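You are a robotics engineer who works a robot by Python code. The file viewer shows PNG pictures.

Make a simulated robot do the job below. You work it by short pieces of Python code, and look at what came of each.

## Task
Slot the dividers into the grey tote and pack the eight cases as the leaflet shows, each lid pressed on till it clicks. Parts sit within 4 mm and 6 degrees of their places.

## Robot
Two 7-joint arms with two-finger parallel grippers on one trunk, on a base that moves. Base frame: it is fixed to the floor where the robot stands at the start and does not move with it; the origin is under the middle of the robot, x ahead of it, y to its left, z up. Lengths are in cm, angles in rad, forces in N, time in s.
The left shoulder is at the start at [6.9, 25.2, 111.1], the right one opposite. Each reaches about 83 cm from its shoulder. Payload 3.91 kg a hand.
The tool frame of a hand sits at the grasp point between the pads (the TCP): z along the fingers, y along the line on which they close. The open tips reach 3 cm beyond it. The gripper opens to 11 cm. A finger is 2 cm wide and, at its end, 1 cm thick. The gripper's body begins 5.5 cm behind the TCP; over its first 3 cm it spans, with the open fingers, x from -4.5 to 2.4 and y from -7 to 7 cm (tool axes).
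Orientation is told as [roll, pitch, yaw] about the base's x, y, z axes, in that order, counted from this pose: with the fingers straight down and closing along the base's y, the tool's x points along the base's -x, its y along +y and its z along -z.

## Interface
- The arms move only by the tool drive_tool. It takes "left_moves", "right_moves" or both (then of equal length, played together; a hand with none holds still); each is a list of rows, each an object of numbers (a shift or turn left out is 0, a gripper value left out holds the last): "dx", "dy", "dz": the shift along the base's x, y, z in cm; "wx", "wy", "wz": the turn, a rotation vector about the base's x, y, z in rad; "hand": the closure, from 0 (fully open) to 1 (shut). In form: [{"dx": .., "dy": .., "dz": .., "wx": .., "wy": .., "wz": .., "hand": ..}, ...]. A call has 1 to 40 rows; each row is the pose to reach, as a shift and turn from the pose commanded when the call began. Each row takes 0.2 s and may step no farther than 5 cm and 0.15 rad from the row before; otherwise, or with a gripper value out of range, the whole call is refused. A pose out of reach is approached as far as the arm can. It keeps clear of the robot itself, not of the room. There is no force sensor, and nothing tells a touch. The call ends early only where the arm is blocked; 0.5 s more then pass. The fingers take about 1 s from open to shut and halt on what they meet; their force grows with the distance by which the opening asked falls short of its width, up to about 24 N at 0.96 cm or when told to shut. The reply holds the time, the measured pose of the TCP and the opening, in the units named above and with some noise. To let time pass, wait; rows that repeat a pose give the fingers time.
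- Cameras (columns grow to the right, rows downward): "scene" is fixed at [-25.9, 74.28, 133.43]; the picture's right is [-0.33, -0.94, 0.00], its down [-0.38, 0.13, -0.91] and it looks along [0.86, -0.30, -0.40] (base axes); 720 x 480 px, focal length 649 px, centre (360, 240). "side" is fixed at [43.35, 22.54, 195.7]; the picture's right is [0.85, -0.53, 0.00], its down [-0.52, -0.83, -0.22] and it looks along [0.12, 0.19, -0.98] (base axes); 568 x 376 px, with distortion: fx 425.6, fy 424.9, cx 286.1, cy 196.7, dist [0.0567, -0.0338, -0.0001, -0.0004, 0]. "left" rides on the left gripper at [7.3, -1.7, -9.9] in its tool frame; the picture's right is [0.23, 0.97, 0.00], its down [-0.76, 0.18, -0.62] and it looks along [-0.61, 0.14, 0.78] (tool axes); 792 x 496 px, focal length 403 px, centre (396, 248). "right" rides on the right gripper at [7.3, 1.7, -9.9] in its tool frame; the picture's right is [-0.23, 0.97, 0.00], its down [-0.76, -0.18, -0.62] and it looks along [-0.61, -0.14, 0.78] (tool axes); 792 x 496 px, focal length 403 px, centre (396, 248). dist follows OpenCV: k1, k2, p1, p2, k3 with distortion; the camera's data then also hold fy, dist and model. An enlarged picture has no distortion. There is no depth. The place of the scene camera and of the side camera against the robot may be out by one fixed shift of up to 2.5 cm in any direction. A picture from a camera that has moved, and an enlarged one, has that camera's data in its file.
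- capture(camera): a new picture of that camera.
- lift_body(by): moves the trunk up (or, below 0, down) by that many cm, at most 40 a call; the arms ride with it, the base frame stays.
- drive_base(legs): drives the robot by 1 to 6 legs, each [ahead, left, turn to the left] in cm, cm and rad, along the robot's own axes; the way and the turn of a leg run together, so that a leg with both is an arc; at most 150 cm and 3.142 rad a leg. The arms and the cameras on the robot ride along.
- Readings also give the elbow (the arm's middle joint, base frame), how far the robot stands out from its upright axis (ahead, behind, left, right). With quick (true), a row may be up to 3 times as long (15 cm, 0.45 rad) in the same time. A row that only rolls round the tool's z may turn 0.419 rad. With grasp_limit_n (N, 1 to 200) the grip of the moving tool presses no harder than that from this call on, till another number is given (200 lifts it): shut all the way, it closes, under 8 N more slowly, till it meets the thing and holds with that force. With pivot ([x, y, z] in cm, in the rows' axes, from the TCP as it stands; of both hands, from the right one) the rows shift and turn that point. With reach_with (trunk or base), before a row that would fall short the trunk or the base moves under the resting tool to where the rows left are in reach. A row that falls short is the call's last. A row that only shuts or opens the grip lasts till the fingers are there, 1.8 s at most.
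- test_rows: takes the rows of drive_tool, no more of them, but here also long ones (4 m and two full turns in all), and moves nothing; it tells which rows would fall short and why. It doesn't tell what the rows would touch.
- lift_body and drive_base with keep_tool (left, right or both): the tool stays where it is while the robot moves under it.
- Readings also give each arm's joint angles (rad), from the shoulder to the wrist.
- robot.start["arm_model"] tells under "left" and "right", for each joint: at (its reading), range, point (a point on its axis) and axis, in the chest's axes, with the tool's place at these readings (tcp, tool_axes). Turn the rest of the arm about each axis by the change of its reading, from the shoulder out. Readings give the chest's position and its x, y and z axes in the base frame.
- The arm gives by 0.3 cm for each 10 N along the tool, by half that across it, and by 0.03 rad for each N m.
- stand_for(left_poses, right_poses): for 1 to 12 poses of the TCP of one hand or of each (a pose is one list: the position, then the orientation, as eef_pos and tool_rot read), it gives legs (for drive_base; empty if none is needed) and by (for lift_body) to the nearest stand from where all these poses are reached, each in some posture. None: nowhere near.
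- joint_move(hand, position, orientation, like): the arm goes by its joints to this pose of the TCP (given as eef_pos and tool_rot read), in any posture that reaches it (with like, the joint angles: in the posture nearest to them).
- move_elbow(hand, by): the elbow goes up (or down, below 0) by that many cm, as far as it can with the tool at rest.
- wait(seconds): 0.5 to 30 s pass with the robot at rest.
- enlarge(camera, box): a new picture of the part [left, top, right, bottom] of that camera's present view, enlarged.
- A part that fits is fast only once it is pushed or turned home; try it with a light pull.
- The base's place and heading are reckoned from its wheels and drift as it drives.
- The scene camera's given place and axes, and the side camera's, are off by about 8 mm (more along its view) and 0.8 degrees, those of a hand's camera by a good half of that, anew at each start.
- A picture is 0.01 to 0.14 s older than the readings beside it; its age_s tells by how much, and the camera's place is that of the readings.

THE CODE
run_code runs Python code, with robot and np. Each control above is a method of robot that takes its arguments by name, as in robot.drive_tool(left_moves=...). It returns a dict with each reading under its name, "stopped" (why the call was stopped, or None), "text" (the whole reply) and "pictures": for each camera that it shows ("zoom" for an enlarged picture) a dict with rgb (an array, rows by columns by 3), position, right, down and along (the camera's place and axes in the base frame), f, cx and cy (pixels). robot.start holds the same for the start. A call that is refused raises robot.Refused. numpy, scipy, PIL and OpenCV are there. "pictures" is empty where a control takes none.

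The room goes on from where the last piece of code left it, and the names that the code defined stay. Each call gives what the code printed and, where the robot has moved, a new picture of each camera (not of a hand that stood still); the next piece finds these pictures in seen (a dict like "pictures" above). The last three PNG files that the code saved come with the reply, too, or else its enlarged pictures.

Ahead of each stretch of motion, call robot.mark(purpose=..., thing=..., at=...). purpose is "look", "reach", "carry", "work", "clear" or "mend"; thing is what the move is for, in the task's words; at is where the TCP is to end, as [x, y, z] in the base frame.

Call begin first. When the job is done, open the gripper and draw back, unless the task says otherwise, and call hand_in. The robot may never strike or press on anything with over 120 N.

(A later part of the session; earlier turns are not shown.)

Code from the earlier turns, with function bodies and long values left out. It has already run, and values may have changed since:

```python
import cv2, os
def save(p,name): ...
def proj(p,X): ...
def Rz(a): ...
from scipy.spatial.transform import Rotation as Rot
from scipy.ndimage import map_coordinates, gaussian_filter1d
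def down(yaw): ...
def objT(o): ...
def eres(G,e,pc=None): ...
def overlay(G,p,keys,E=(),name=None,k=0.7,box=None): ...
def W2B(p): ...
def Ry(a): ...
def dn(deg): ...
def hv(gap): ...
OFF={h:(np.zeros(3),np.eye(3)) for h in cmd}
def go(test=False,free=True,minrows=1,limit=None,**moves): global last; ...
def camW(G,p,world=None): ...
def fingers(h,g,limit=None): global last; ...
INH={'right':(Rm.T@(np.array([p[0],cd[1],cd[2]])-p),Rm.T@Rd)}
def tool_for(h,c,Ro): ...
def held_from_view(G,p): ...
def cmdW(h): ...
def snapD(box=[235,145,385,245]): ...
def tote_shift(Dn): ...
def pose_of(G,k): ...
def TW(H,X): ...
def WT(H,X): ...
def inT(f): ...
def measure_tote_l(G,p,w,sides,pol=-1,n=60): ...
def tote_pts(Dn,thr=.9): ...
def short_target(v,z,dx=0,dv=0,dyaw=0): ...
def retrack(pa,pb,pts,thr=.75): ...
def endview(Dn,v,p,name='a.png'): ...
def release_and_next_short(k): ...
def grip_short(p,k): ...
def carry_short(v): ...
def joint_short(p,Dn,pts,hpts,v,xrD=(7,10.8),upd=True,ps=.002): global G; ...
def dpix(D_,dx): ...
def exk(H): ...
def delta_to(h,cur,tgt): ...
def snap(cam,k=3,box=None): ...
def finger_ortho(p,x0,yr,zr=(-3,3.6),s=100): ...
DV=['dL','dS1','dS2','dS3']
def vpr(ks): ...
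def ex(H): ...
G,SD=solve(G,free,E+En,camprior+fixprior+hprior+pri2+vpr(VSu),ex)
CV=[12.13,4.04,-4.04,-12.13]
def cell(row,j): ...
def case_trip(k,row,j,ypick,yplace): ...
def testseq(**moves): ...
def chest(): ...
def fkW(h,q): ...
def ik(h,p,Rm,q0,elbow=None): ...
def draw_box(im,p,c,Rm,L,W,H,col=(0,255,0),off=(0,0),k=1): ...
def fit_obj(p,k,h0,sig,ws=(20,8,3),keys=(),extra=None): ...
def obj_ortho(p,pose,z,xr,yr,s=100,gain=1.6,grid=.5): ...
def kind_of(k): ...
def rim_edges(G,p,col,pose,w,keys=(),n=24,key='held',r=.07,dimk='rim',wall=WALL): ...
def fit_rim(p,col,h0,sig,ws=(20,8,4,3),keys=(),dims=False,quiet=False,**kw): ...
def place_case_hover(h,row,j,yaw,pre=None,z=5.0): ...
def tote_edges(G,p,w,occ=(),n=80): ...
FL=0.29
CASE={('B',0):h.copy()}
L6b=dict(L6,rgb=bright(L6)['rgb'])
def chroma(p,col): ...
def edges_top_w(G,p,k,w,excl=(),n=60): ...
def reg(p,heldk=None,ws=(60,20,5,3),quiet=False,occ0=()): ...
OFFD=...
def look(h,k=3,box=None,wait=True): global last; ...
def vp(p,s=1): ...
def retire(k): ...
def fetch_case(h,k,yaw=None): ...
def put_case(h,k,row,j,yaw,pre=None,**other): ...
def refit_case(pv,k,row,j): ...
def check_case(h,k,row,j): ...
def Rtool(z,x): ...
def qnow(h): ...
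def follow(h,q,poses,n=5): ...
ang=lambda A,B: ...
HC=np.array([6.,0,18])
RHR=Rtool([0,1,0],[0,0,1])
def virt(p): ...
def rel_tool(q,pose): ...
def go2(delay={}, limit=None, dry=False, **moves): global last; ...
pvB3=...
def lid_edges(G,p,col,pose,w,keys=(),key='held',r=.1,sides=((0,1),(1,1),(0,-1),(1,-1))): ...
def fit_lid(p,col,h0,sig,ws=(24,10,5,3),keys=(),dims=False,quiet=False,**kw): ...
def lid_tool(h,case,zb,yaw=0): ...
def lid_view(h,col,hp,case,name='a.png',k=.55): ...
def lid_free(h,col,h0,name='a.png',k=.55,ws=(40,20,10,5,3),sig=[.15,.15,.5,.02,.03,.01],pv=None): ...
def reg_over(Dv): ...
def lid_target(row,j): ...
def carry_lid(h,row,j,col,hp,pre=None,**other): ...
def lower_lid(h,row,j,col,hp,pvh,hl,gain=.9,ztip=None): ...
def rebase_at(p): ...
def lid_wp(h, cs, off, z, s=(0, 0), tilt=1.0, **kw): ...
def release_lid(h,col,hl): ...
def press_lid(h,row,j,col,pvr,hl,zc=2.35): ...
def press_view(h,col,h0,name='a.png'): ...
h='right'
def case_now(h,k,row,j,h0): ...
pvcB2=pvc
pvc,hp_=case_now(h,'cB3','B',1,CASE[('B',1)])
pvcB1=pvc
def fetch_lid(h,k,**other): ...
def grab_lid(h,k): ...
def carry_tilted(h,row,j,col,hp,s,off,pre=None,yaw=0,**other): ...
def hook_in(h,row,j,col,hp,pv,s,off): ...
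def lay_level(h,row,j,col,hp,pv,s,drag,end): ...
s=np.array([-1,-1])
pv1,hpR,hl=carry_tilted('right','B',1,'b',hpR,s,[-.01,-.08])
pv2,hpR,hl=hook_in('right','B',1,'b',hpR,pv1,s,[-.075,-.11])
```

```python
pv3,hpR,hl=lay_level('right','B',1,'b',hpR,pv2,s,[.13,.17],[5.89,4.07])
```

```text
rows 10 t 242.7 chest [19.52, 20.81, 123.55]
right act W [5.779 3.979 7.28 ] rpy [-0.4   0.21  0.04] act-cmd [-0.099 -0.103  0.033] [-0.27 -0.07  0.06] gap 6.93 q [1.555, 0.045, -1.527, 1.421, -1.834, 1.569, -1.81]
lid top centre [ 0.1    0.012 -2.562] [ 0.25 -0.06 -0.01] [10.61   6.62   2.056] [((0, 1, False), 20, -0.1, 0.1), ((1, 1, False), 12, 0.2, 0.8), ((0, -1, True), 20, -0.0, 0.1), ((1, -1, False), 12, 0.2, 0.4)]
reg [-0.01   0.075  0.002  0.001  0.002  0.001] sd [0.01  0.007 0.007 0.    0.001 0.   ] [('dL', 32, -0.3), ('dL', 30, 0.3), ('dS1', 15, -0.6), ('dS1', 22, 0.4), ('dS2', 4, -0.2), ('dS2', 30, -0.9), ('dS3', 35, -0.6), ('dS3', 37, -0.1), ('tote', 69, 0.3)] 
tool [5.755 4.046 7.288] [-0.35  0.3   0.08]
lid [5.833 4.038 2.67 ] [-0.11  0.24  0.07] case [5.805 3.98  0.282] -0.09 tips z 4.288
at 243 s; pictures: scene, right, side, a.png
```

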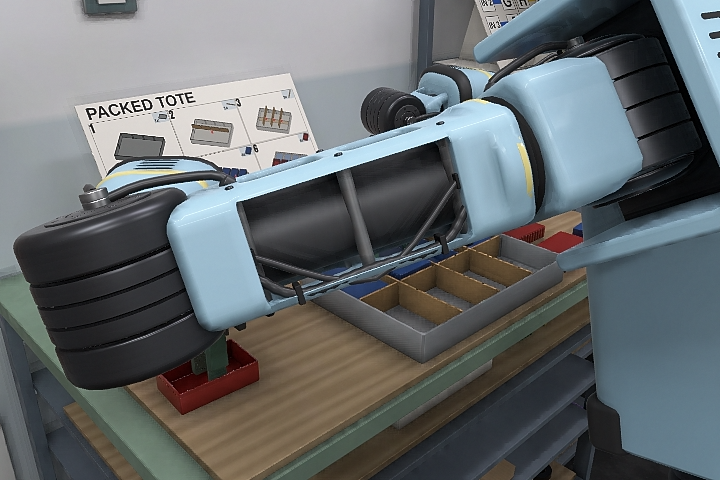

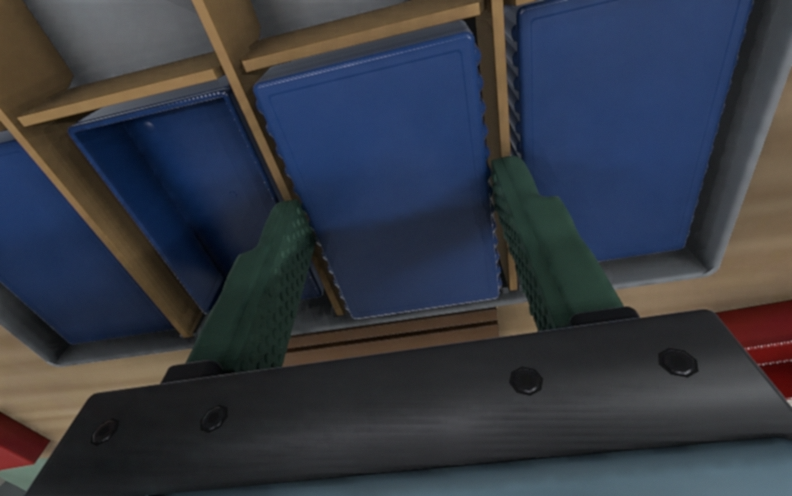

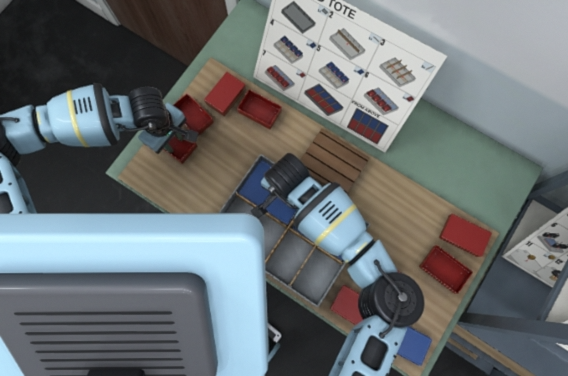

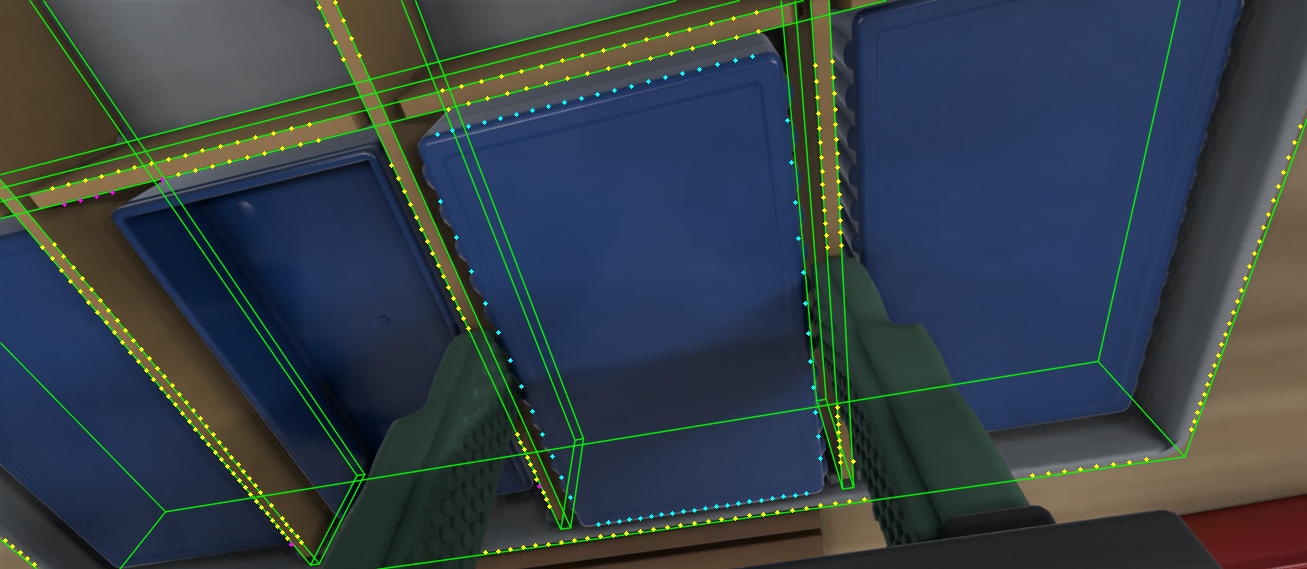

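```python
def finish_lid(h,row,j,col,hl):
    pvr,hl5=release_lid(h,col,hl)
    top=hl5[2]+2.056
    if not(3.3<top<4.1) or np.abs(np.degrees(hl5[3:5])).max()>4: print('look first');return pvr,hl5
    return press_lid(h,row,j,col,pvr,hl5)
pvp,hl6=finish_lid('right','B',1,'b',hl)
```

```text
right act W [5.79  3.949 7.312] rpy [-0.41  0.19  0.02] act-cmd [-0.088 -0.132  0.064] [-0.27 -0.08  0.04] gap 7.58 q [1.557, 0.045, -1.525, 1.422, -1.834, 1.571, -1.81]
reg [-0.01   0.074 -0.004  0.001  0.002  0.001] sd [0.01  0.007 0.007 0.    0.001 0.   ] [('dL', 32, -0.3), ('dL', 32, 0.2), ('dS1', 22, -0.9), ('dS1', 27, 0.4), ('dS2', 27, 0.1), ('dS2', 32, -0.9), ('dS3', 32, -0.8), ('dS3', 37, -0.0), ('tote', 70, 0.3)] 
tool [5.762 4.039 7.291] [-0.35  0.3   0.06]
lid top centre [5.799 4.034 3.707] [ 0.11 -2.15  0.07] [10.61   6.62   2.056] [((0, 1, False), 20, -0.1, 0.1), ((1, 1, False), 12, 0.3, 0.5), ((0, -1, True), 20, -0.1, 0.1), ((1, -1, False), 12, 0.3, 0.4)]
rows 9 t 245.8 chest [19.17, 20.6, 123.66]
right act W [5.93  4.004 6.395] rpy [ 0.1  -0.34  0.11] act-cmd [ 0.046 -0.072  1.088] [-0.11 -0.31  0.13] gap 3.57 q [1.543, 0.047, -1.536, 1.414, -1.854, 1.545, -1.817]
reg [-0.043  0.013  0.037  0.001 -0.001 -0.001] sd [0.009 0.006 0.008 0.    0.001 0.   ] [('dL', 32, -0.3), ('dL', 29, 0.1), ('dS1', 31, -0.7), ('dS1', 26, 0.1), ('dS2', 23, 0.2), ('dS2', 24, -1.0), ('dS3', 37, -0.6), ('dS3', 36, 0.0), ('tote', 54, 0.1)] 
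tool [5.892 4.028 6.433] [ 0.13 -0.35  0.08]
lid top centre [5.773 4.097 3.392] [ 0.19 -0.01  0.19] [10.61   6.62   2.056] [((0, 1, False), 15, -0.0, 0.1), ((1, 1, False), 7, 0.1, 0.2), ((0, -1, True), 4, -0.0, 0.0), ((1, -1, False), 6, -0.1, 0.7)]
tips z 3.433 cmd 2.350 force ~36 N
off cell [-0.22   0.042]
at 246 s; pictures: scene, right, side, a.png
```

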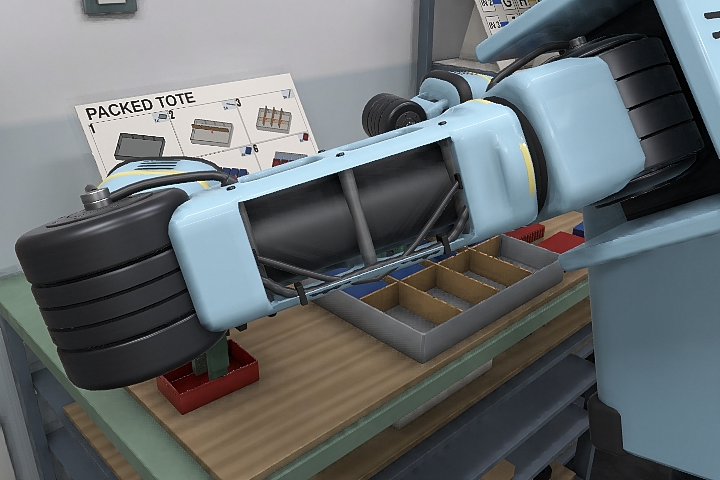

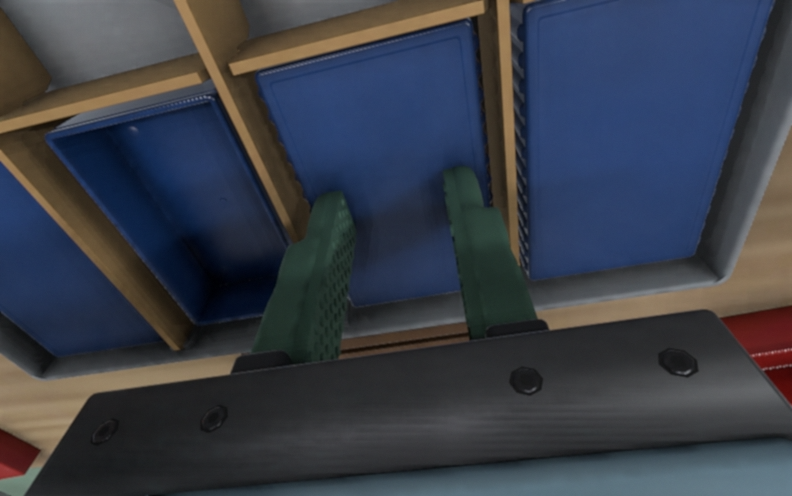

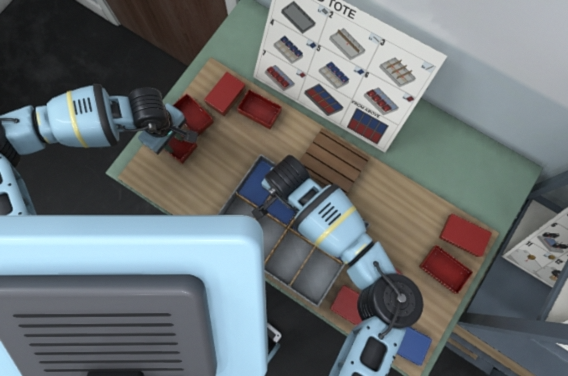

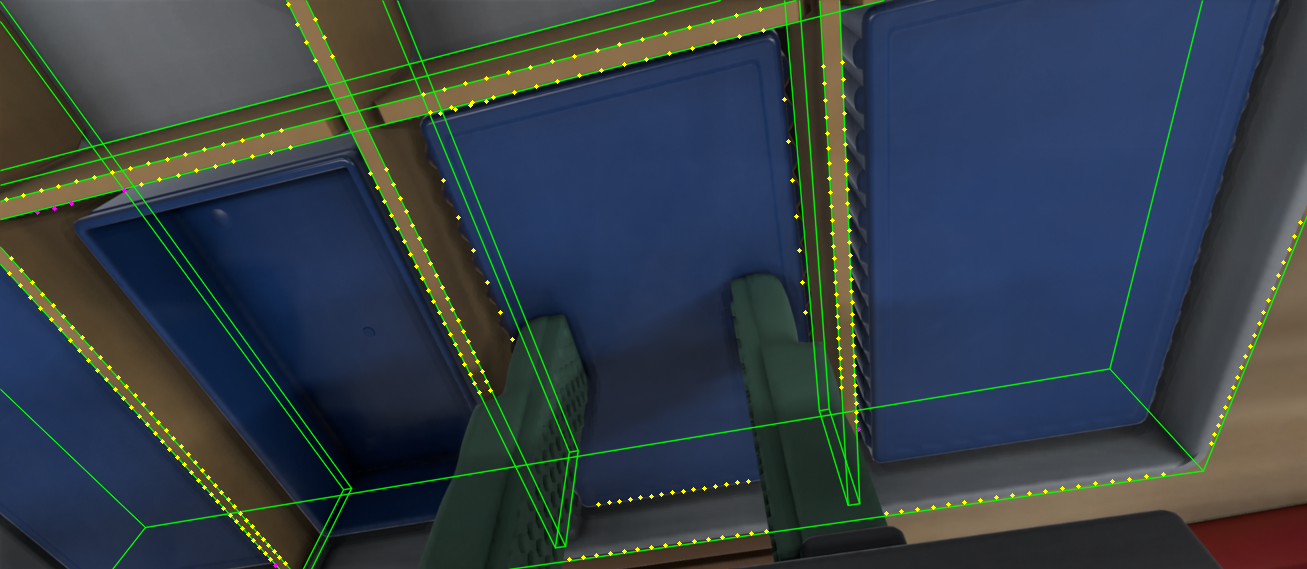

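```python
hpR=fetch_lid('right','lB3')
if hpR is not None:
    s=np.array([1,-1])
    pv1,hpR,hl=carry_tilted('right','B',2,'b',hpR,s,[-.04,-.12])
```

```text
every row is in reach
rows 16 t 249.8 chest [19.33, 20.76, 123.51]
right act W [ -7.06  -37.591   6.014] rpy [ -0.14  -0.28 -83.81] act-cmd [-0.073  0.024  0.094] [-0.29  0.11  0.06] gap 8.25 q [1.286, 1.375, -1.37, 2.227, -1.854, 1.384, -0.85]
lid top centre [ 0.231 -0.031 -3.93 ] [ 0.04  0.17 -0.34] [10.61   6.62   2.056] [((0, 1, False), 20, 0.0, 0.1), ((1, 1, False), 12, 0.2, 0.3), ((0, -1, True), 20, -0.0, 0.1), ((1, -1, False), 12, 0.2, 0.4)]
rows 4 t 251.4 chest [19.33, 20.77, 123.51]
right act W [ -6.97  -37.696   4.592] rpy [ -0.08  -0.19 -83.7 ] act-cmd [0.027 0.055 0.032] [-0.2   0.06  0.18] gap 8.25 q [1.26, 1.367, -1.382, 2.204, -1.881, 1.353, -0.859]
right act W [ -7.071 -37.773   4.588] rpy [ -0.15  -0.38 -83.65] act-cmd [-0.075 -0.021  0.028] [-0.4   0.11  0.22] gap 6.94 q [1.26, 1.368, -1.382, 2.204, -1.881, 1.353, -0.859]
lid top centre [-0.086  0.013 -2.531] [ 0.07  0.22 -0.13] [10.61   6.62   2.056] [((0, 1, False), 20, 0.0, 0.2), ((1, 1, False), 12, 0.2, 0.6), ((0, -1, True), 20, -0.0, 0.1), ((1, -1, False), 12, 0.3, 0.5)]
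every row is in reach
rows 18 t 256.6 chest [19.43, 20.9, 123.64]
right act W [ 5.928 -4.51   8.355] rpy [3.49 2.13 0.45] act-cmd [-0.203 -0.105 -0.135] [-0.15 -0.05  0.31] gap 6.94 q [1.534, 0.316, -1.461, 1.63, -1.785, 1.557, -1.892]
lid top centre [-0.104  0.011 -2.509] [ 0.18  0.4  -0.14] [10.61   6.62   2.056] [((0, 1, False), 20, -0.1, 0.1), ((1, 1, False), 12, 0.2, 0.7), ((0, -1, True), 20, -0.1, 0.1), ((1, -1, False), 10, 0.2, 0.6)]
reg [ 0.145  0.048  0.099  0.     0.    -0.001] sd [0.015 0.011 0.01  0.    0.001 0.   ] [('dL', 29, -0.7), ('dL', 16, -1.6), ('dS1', 32, 0.0), ('dS1', 32, -0.1), ('dS2', 18, -0.0), ('dS2', 22, 0.0), ('tote', 50, 0.1)] 
tool [ 6.064 -4.481  8.471] [3.51 2.14 0.34]
lid [ 5.773 -4.186  3.924] [3.68 2.55 0.23] case [ 5.873 -4.059  0.279] -0.05 tips z 5.471
at 257 s; pictures: scene, right, side, a.png
```

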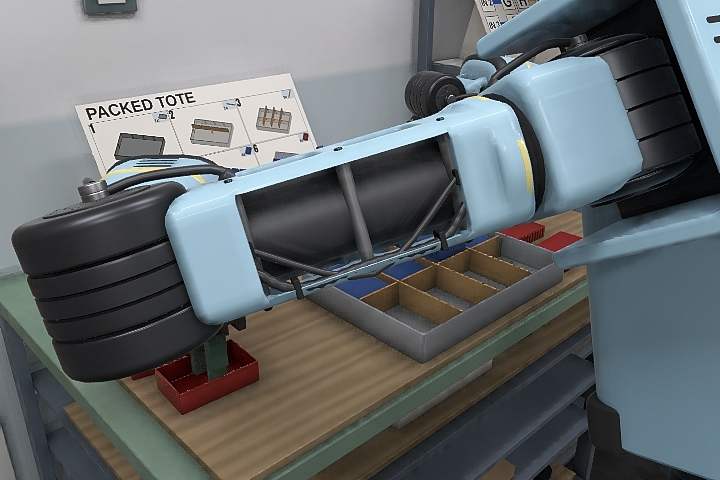

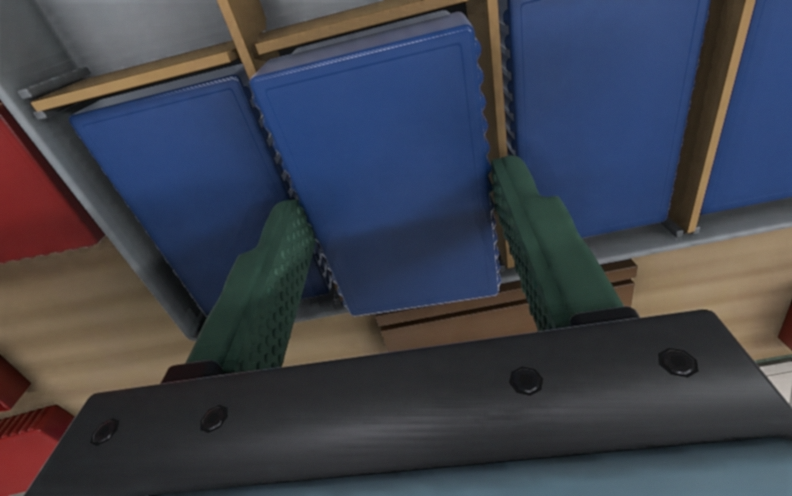

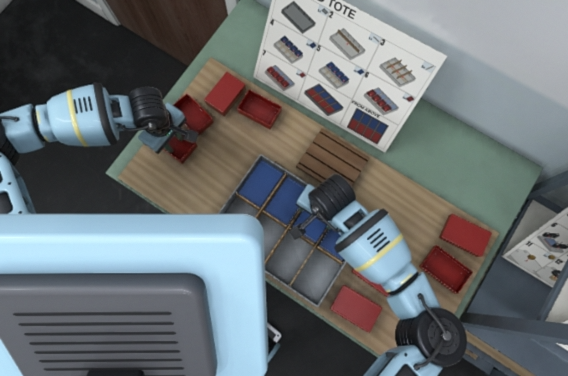

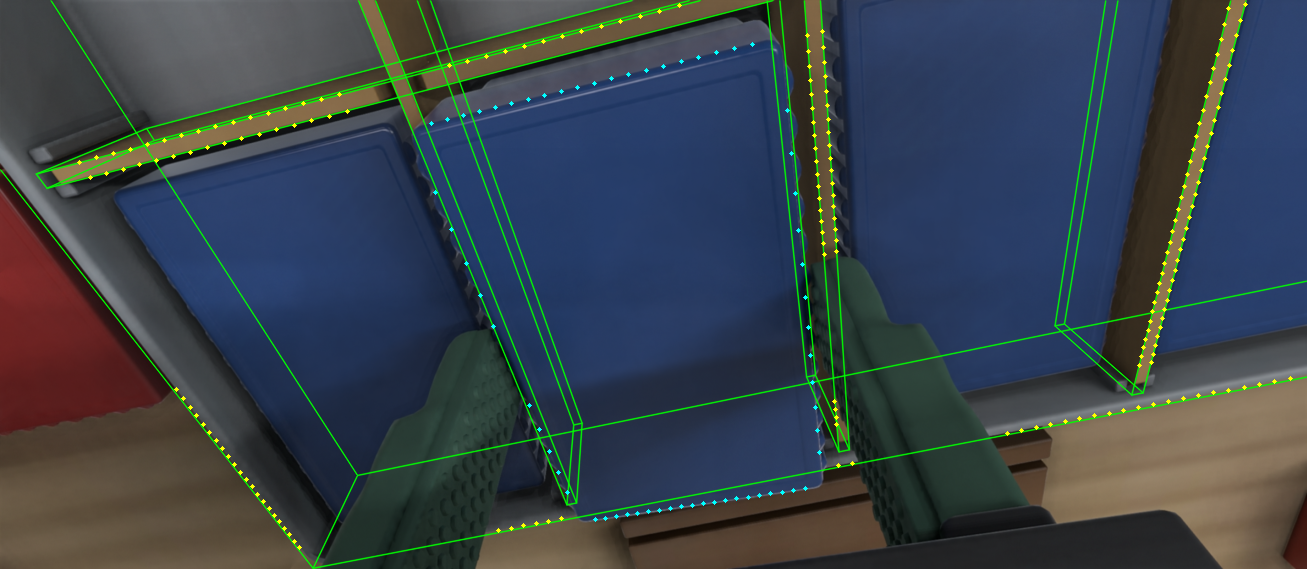

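```python
pv2,hpR,hl=hook_in('right','B',2,'b',hpR,pv1,s,[.06,-.11])
```

```text
rows 5 t 258.2 chest [19.4, 20.88, 123.64]
right act W [ 6.344 -4.448  7.859] rpy [ 3.49  2.26 -0.23] act-cmd [ 0.065 -0.057  0.022] [-0.16  0.24 -0.16] gap 6.94 q [1.525, 0.312, -1.466, 1.618, -1.792, 1.548, -1.89]
lid top centre [-0.1    0.012 -2.52 ] [ 0.15  0.32 -0.15] [10.61   6.62   2.056] [((0, 1, False), 20, -0.0, 0.1), ((1, 1, False), 12, 0.2, 0.8), ((0, -1, True), 20, 0.0, 0.2), ((1, -1, False), 9, 0.0, 0.2)]
reg [-0.189  0.001  0.006 -0.    -0.001 -0.002] sd [0.014 0.01  0.01  0.    0.001 0.   ] [('dL', 29, -1.1), ('dL', 31, -1.2), ('dS1', 31, 0.0), ('dS1', 31, 0.1), ('dS2', 17, -0.1), ('dS2', 19, -0.3), ('tote', 50, 0.2)] 
tool [ 6.165 -4.466  7.877] [ 3.49  2.24 -0.34]
lid [ 5.877 -4.168  3.319] [ 3.64  2.57 -0.47] case [ 5.873 -4.059  0.279] -0.05 tips z 4.877
at 259 s; pictures: scene, right, side, a.png
```

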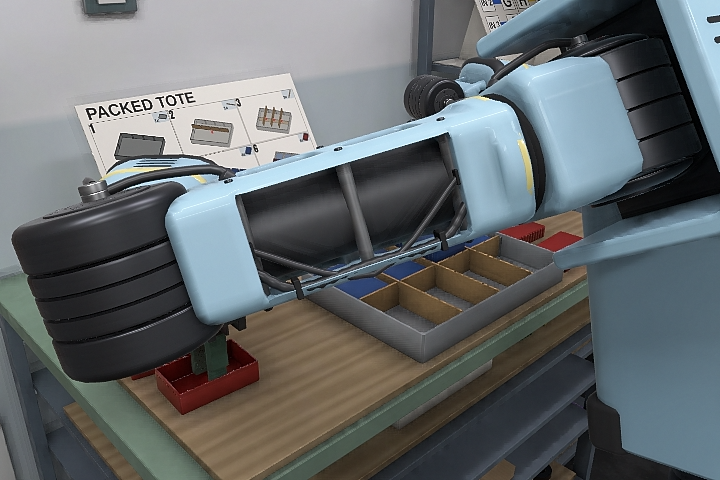

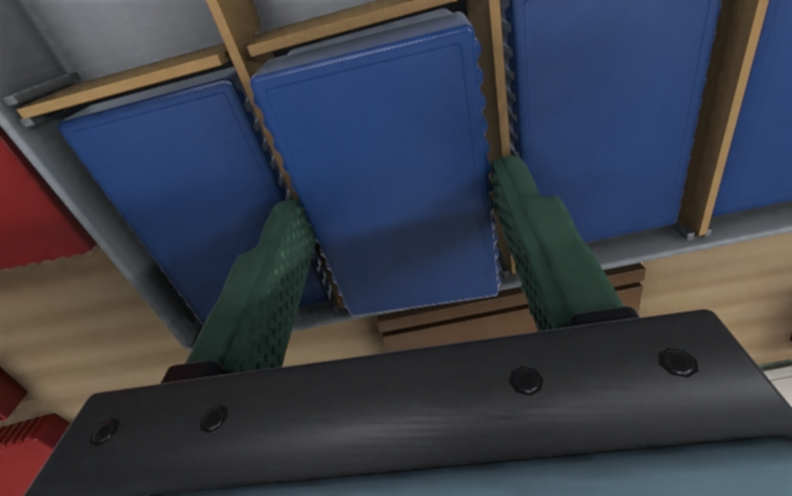

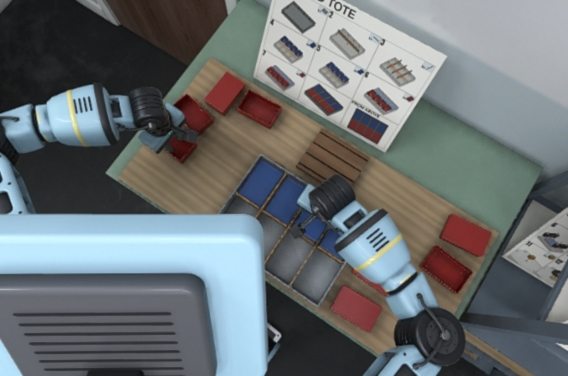

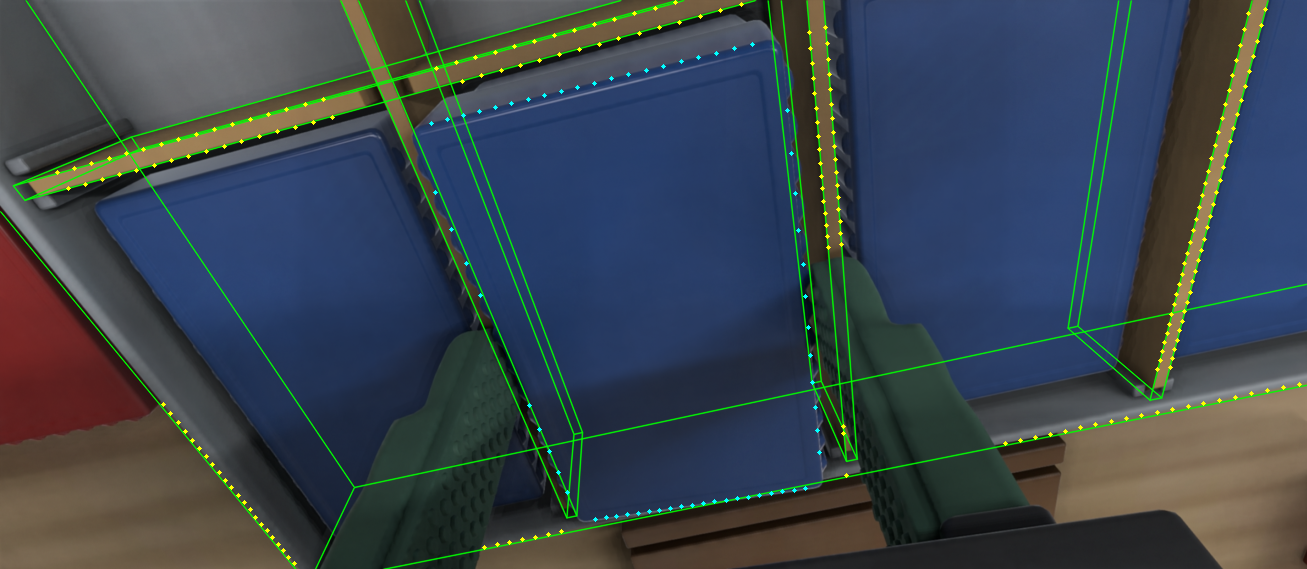

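```python
pv3,hpR,hl=lay_level('right','B',2,'b',hpR,pv2,s,[-.15,.17],[5.84,-4.02])
```

```text
rows 10 t 260.9 chest [19.43, 20.89, 123.64]
right act W [ 5.882 -4.04   7.272] rpy [-0.09 -0.43  0.47] act-cmd [-0.158 -0.09   0.056] [-0.1   0.11  0.09] gap 6.94 q [1.539, 0.283, -1.508, 1.63, -1.848, 1.569, -1.85]
lid top centre [-0.107  0.01  -2.496] [ 0.22  0.52 -0.11] [10.61   6.62   2.056] [((0, 1, False), 20, -0.1, 0.0), ((1, 1, False), 12, 0.2, 0.7), ((0, -1, True), 20, -0.0, 0.1), ((1, -1, False), 11, 0.2, 0.4)]
reg [-0.014  0.006 -0.007 -0.001 -0.001 -0.003] sd [0.011 0.008 0.008 0.    0.001 0.   ] [('dL', 32, -0.2), ('dL', 16, 0.2), ('dS1', 28, 0.2), ('dS1', 31, -0.1), ('dS2', 15, -0.6), ('dS2', 21, 0.3), ('dS3', 3, -0.2), ('dS3', 28, -1.0), ('tote', 67, 0.4)] 
tool [ 5.856 -4.075  7.265] [-0.13 -0.42  0.29]
lid [ 5.764 -4.067  2.712] [0.1  0.09 0.18] case [ 5.873 -4.059  0.279] -0.05 tips z 4.265
at 261 s; pictures: scene, right, side, a.png
```

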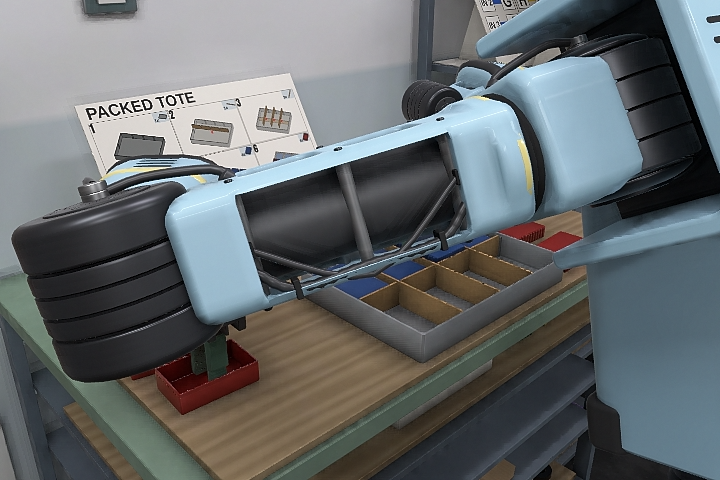

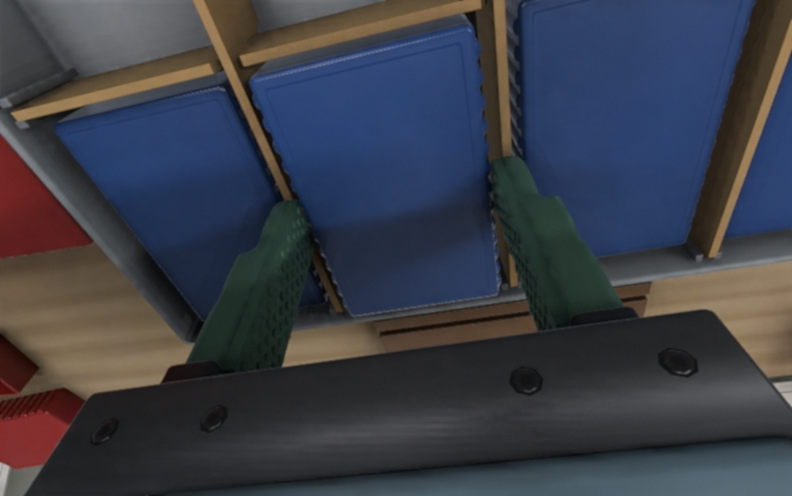

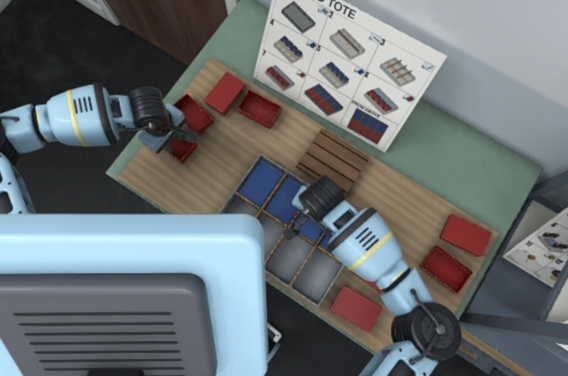

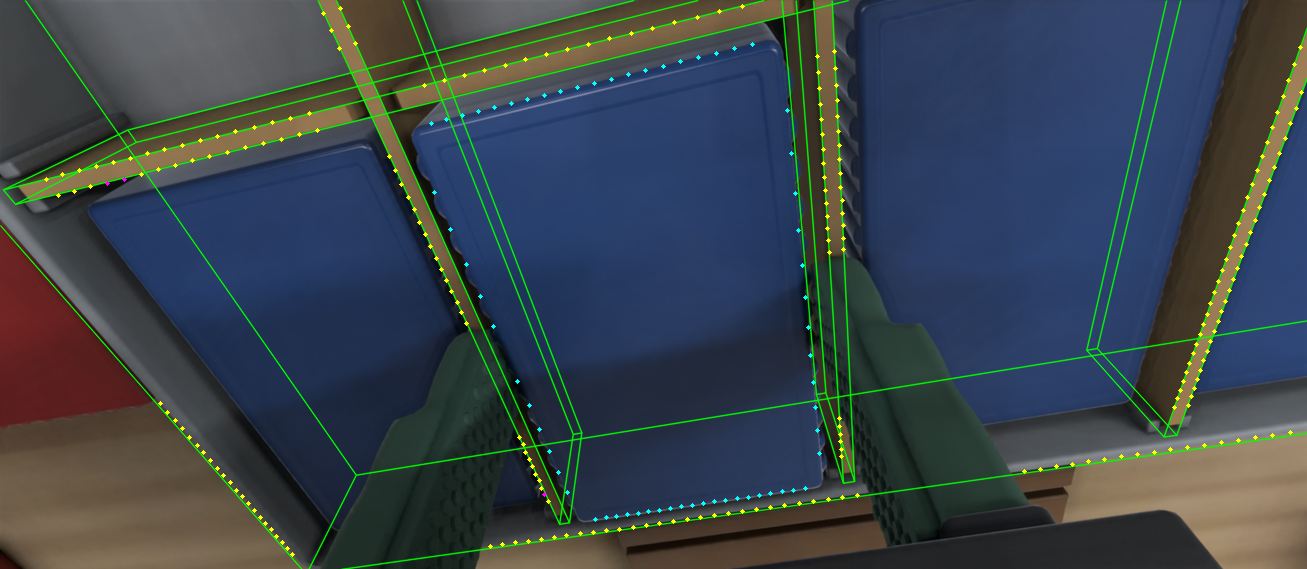

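```python
pvp,hl6=finish_lid('right','B',2,'b',hl)
```

```text
right act W [ 5.87  -4.048  7.266] rpy [-0.09 -0.38  0.48] act-cmd [-0.17  -0.098  0.05 ] [-0.1   0.15  0.1 ] gap 7.52 q [1.538, 0.283, -1.508, 1.63, -1.848, 1.569, -1.85]
reg [-0.014  0.005 -0.009 -0.    -0.001 -0.003] sd [0.01  0.008 0.007 0.    0.001 0.   ] [('dL', 32, -0.3), ('dL', 32, 0.0), ('dS1', 28, 0.2), ('dS1', 31, -0.2), ('dS2', 22, -0.8), ('dS2', 27, 0.4), ('dS3', 30, 0.1), ('dS3', 30, -1.2), ('tote', 68, 0.6)] 
tool [ 5.856 -4.073  7.263] [-0.11 -0.42  0.29]
lid top centre [ 5.778 -4.     3.705] [ 0.05 -2.14  0.12] [10.61   6.62   2.056] [((0, 1, False), 20, -0.1, 0.1), ((1, 1, False), 12, 0.2, 0.4), ((0, -1, True), 20, -0.0, 0.1), ((1, -1, False), 12, 0.2, 0.3)]
rows 9 t 264.1 chest [19.19, 20.68, 123.65]
right act W [ 5.985 -4.103  6.38 ] rpy [-0.01 -0.2   0.4 ] act-cmd [ 0.053 -0.227  1.078] [-0.13 -0.08  0.19] gap 3.58 q [1.525, 0.274, -1.515, 1.604, -1.855, 1.557, -1.864]
reg [-0.066  0.159  0.042 -0.002  0.    -0.002] sd [0.01  0.007 0.008 0.    0.001 0.   ] [('dL', 32, -0.3), ('dL', 32, 0.1), ('dS1', 23, 0.3), ('dS1', 26, -0.2), ('dS2', 30, -0.5), ('dS2', 24, 0.1), ('dS3', 23, -0.1), ('dS3', 24, -1.2), ('tote', 59, 0.5)] 
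tool [ 5.918 -3.948  6.425] [-0.12 -0.19  0.29]
lid top centre [ 5.796 -3.928  3.384] [-0.06  0.01  0.12] [10.61   6.62   2.056] [((0, 1, False), 16, -0.0, 0.1), ((1, 1, False), 7, -0.1, 0.3), ((0, -1, True), 20, -0.1, 0.7), ((1, -1, False), 6, 0.0, 0.4)]
tips z 3.425 cmd 2.350 force ~36 N
off cell [-0.171  0.088]
at 265 s; pictures: scene, right, side, a.png
```

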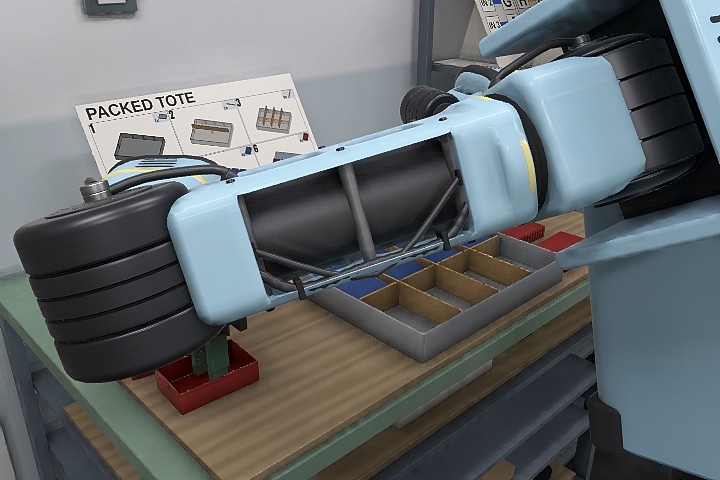

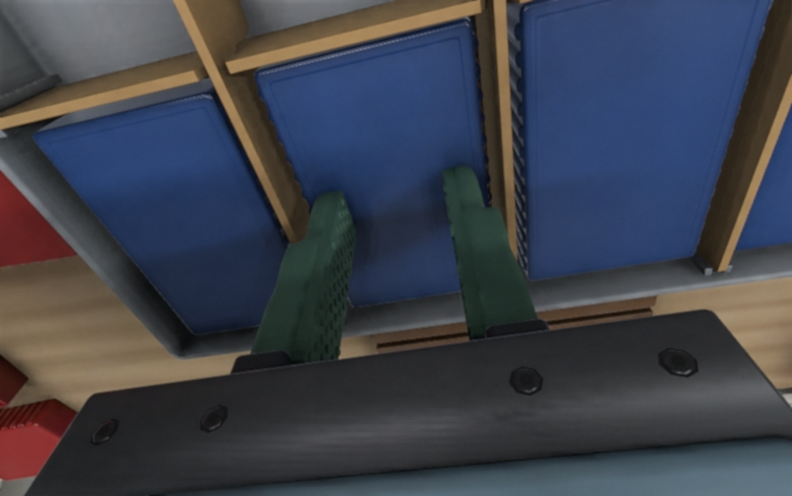

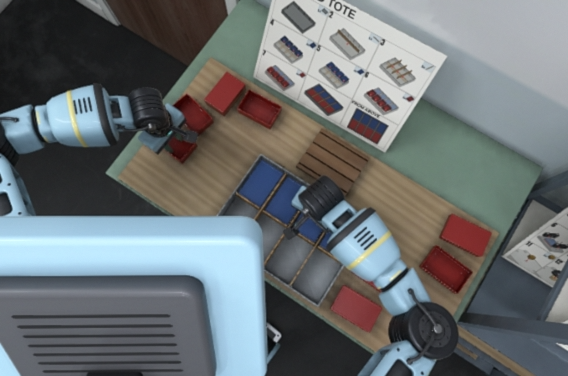

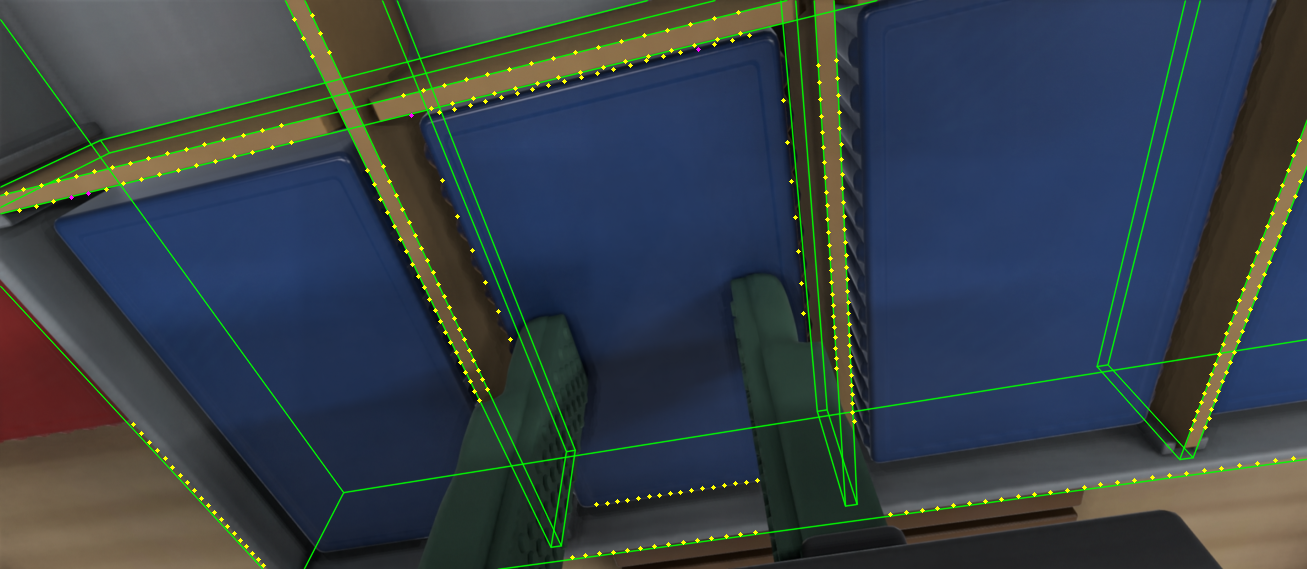

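```python
h='right';OFF[h]=OFFD[h];p,Rm=cmdW(h)
wr=[dict(p=[p[0],p[1],6.8],v=1.6,b=.3),dict(p=[p[0],p[1],10],v=2.6,b=1.5,g=hv(3.0)),dict(p=HC+[0,-19,0],R=RHR)]
robot.mark(purpose='clear',thing='blue lid',at=W2B(HC+[0,-19,0]).tolist())
if testseq(right=wr):
    go2(right=wr)
    robot.mark(purpose='reach',thing='red case',at=W2B(cmdW('left')[0]).tolist())
    fingers('left',hv(4.45))
def case_in_hand(h,k,name='a.png'):
    pv=look(h,box=[100,0,700,345]);q=virt(pv);best=None
    for dx in(-.3,-.15,0,.15,.3):
        hp_,Eh=fit_rim(q,k[1].lower(),[dx,0,-4.05,0,0,0],[.4,.1,.15,.003,.003,.005],ws=(14,8,4,3),quiet=True)
        sc=sum((abs(eres(G,e))<.7).sum() for e in Eh)
        if best is None or sc>best[0]: best=(sc,hp_,Eh)
    sc,hp_,Eh=best;G['held']=hp_.copy();INH[h]=rel_tool(q,hp_)
    print('in hand',hp_[:3],np.degrees(hp_[3:]).round(2),[(len(e['q']),float(np.median(eres(G,e)).round(1))) for e in Eh])
    save(np.hstack([cv2.resize(overlay(G,q,[],Eh,k=.45),(810,465)),cv2.resize(obj_ortho(q,hp_,.2,(-5.6,5.6),(-4,4),s=58.2,gain=1.8),(652,465))]),name)
    return pv,hp_
pv,hc=case_in_hand('left','cR3');retire('cR3')
Dv=snapD([225,145,385,290]);Dv['vk']='v_D2';G['v_D2']=np.zeros(6);Ev=reg_over(Dv)
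save(obj_ortho(Dv,[0,0,0,0,0,0],3.9,(-13,13),(-17.5,17.5),s=32,gain=1.6,grid=2),'b.png')
```

```text
every row is in reach
rows 19 t 268.7 chest [19.35, 20.75, 123.61]
right act W [  6.013 -19.023  18.049] rpy [ 15.66  89.71 -74.33] act-cmd [-0.017 -0.103  0.029] [-0.28 -0.08  0.01] gap 3.1 q [0.869, 0.878, -0.757, 1.653, -0.569, 1.086, -1.531]
left act W [ 2.614 37.663  3.804] rpy [ 0.11  0.03 87.08] act-cmd [-0.103 -0.053 -0.116] [-0.02  0.11  0.01] gap 4.01 q [1.271, 1.251, -1.325, 1.929, -1.824, 1.372, -0.902]
in hand [ 0.257 -0.017 -4.184] [-0.05  0.05  0.05] [(20, 0.0), (14, -0.0), (24, 0.0), (11, 0.0)]
[-0.042  0.018  0.009  0.     0.001 -0.004] [('dL', 64, -0.59), ('dL', 64, 0.3), ('dS1', 43, 0.08), ('dS1', 44, -0.97), ('dS2', 72, -0.87), ('dS2', 74, -0.49), ('dS3', 74, -0.77), ('tote', 216, -0.11)]
at 274 s; pictures: scene, right, left, side, a.png, b.png
```

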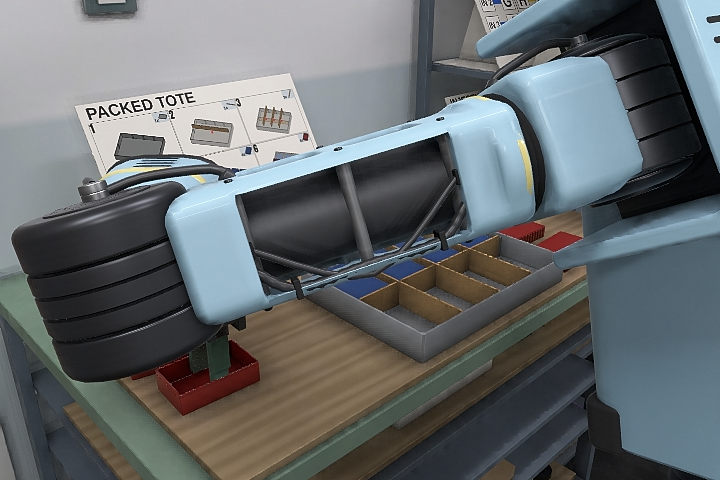

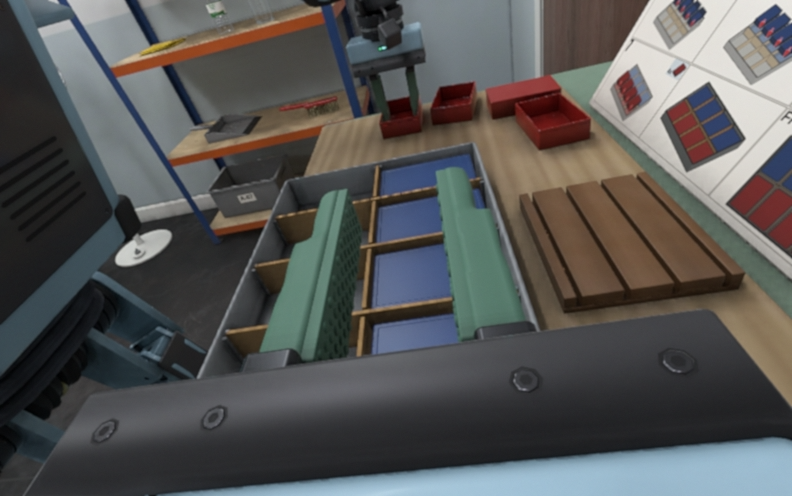

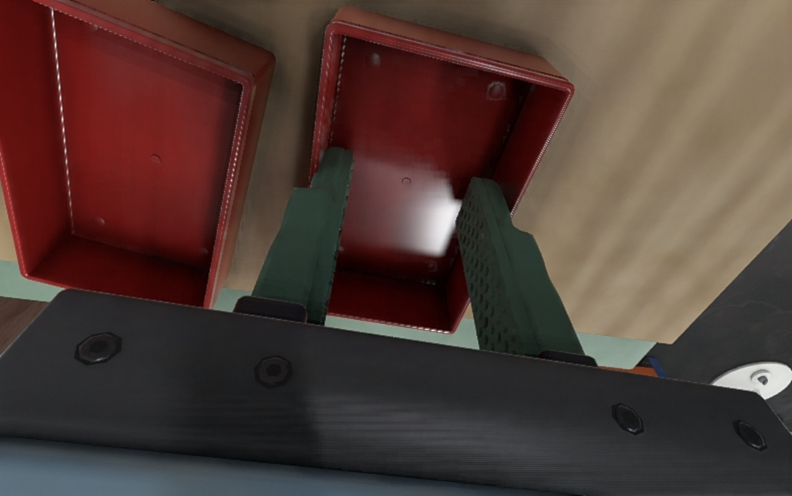

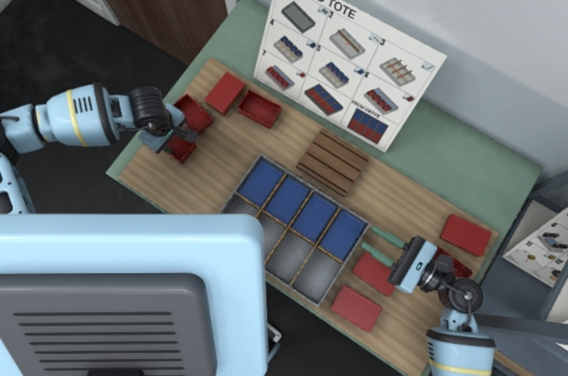

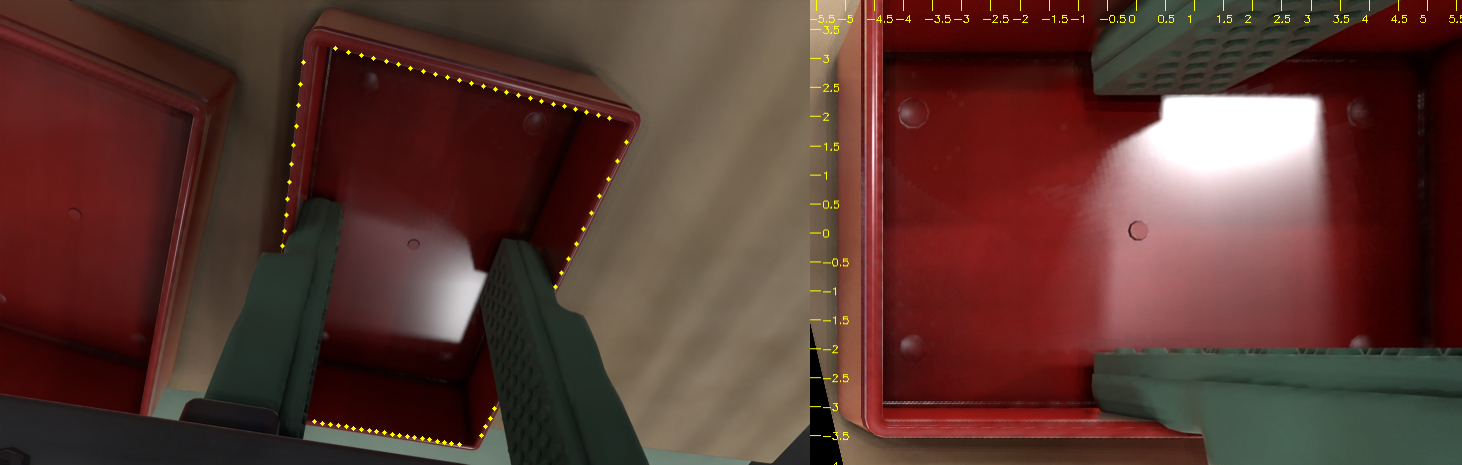

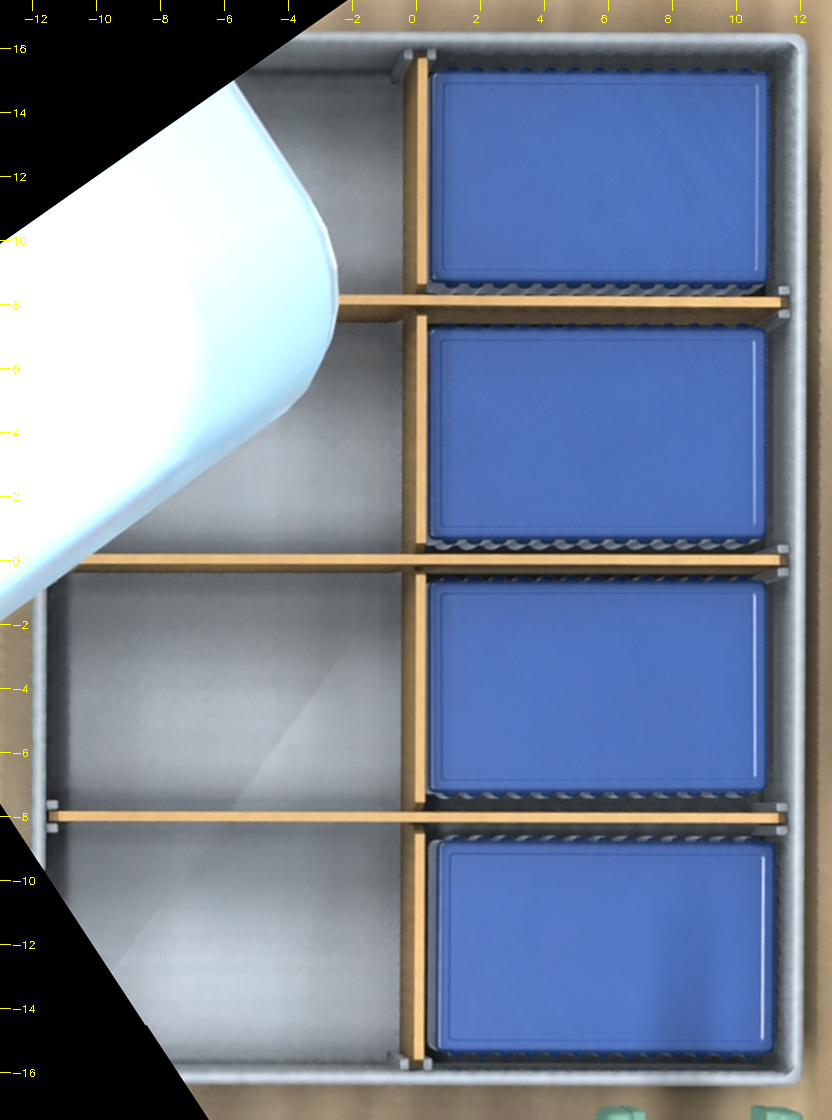

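```python
def dot_xy(p,pose,z=.2,rng=.3):
    s=100;pc=camW(G,p);Rm,c=objT(pose);xs=np.arange(-.6,.6,1/s);X,Y=np.meshgrid(xs,xs)
    uv=proj(pc,np.stack([X.ravel(),Y.ravel(),np.full(X.size,z)],1)@Rm.T+c).astype(np.float32).reshape(*X.shape,2)
    im=np.log(cv2.remap(p['rgb'],uv[...,0],uv[...,1],cv2.INTER_CUBIC).astype(np.float32).sum(2)+20);im=cv2.GaussianBlur(im,(0,0),1.2)
    gx=cv2.Sobel(im,cv2.CV_32F,1,0);gy=cv2.Sobel(im,cv2.CV_32F,0,1);th=np.linspace(0,2*np.pi,48,endpoint=False);best=(0,0,0,0)
    cs=np.arange(-rng,rng,.01);CX_,CY_=np.meshgrid(cs,cs)
    for r in(.145,.16,.175):
        px=(CX_[...,None]+r*np.cos(th)+.6)*s;py=(CY_[...,None]+r*np.sin(th)+.6)*s
        sc=np.sqrt(np.abs(map_coordinates(gx,[py,px],order=1)*np.cos(th)+map_coordinates(gy,[py,px],order=1)*np.sin(th))).mean(-1)
        i=np.unravel_index(sc.argmax(),sc.shape)
        if sc[i]>best[0]: best=(sc[i],CX_[i],CY_[i],r)
    return np.array(best[1:3])
print([dot_xy(a,b) for a,b in((pvB3,CASE[('B',3)]),(pvcB1,CASE[('B',1)]),(pvcB2,CASE[('B',2)]),(L6b,CASE[('B',0)]),(virt(pv),hc))])
def red_target(j):
    c=cell('R',j);x=(-5.68 if j in(0,3) else -5.59)+.003*CV[j]
    return np.array([x,c[1]+(.05 if j==3 else -.05),FL,0,0,G['tote'][2]])
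def hover_case(h,k,j,pre=None,**other):
    OFF[h]=OFFD[h];tg=red_target(j);p,Rm=cmdW(h)
    pt,Rt=min([tool_for(h,[tg[0],tg[1],FL+.7],Rz(tg[5]+a)) for a in(0,np.pi)],key=lambda x:Rot.from_matrix(x[1]@dn(0).T).magnitude())
    w=(pre if pre is not None else [dict(p=[p[0],p[1],pt[2]+5.2],v=2.2,b=1.6)])+[dict(p=pt+[0,0,5.2],R=Rt,b=1.2),dict(p=pt+[0,0,.8],v=1.8,b=.3),dict(p=pt,v=.8)]
    robot.mark(purpose='carry',thing='red case',at=W2B(pt-[0,0,.7]).tolist())
    if not testseq(**{h:w},**other): return None
    if not go2(**{h:w},**other): return None
    pv=look(h);Ev=reg(pv,'case');hc=held_from_view(G,pv);d=dot_xy(pv,hc);hc[:2]+=d+[.03,0]
    print('case',hc[:3],np.degrees(hc[3:]).round(2),'dot',d,'target',tg[:2])
    G['rim_t']=hc;overlay(G,pv,['rim_t','tote']+DV,Ev,name='a.png',k=.5);return pv,hc
pvh,hc=hover_case('left','cR3',2)
```

```text
[array([-0.03,  0.01]), array([-0.02,  0.  ]), array([-0.03,  0.  ]), array([-0.03, -0.01]), array([0.03, 0.04])]
every row is in reach
rows 19 t 278.5 chest [19.33, 20.75, 123.63]
left act W [-6.151 -4.059  5.129] rpy [ 0.2   0.01 -0.12] act-cmd [-0.188 -0.015 -0.015] [0.15 0.06 0.12] gap 4.01 q [1.429, 0.175, -1.562, 1.883, -1.951, 1.635, -1.407]
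reg [ 0.1    0.107  0.017  0.002  0.    -0.002] sd [0.019 0.009 0.009 0.001 0.001 0.001] [('dS1', 17, -0.4), ('dS1', 22, -0.5), ('dS2', 16, -0.4), ('dS2', 19, 0.0), ('dS3', 21, 0.0), ('dS3', 25, -0.1), ('tote', 28, 0.0)] 
tool [-6.046 -3.932  5.169] [ 0.33  0.02 -0.2 ]
case [-5.74  -3.896  0.985] [ 0.28  0.08 -0.15] dot [0.02 0.03] target [-5.602 -4.029]
at 279 s; pictures: scene, left, side, a.png
```

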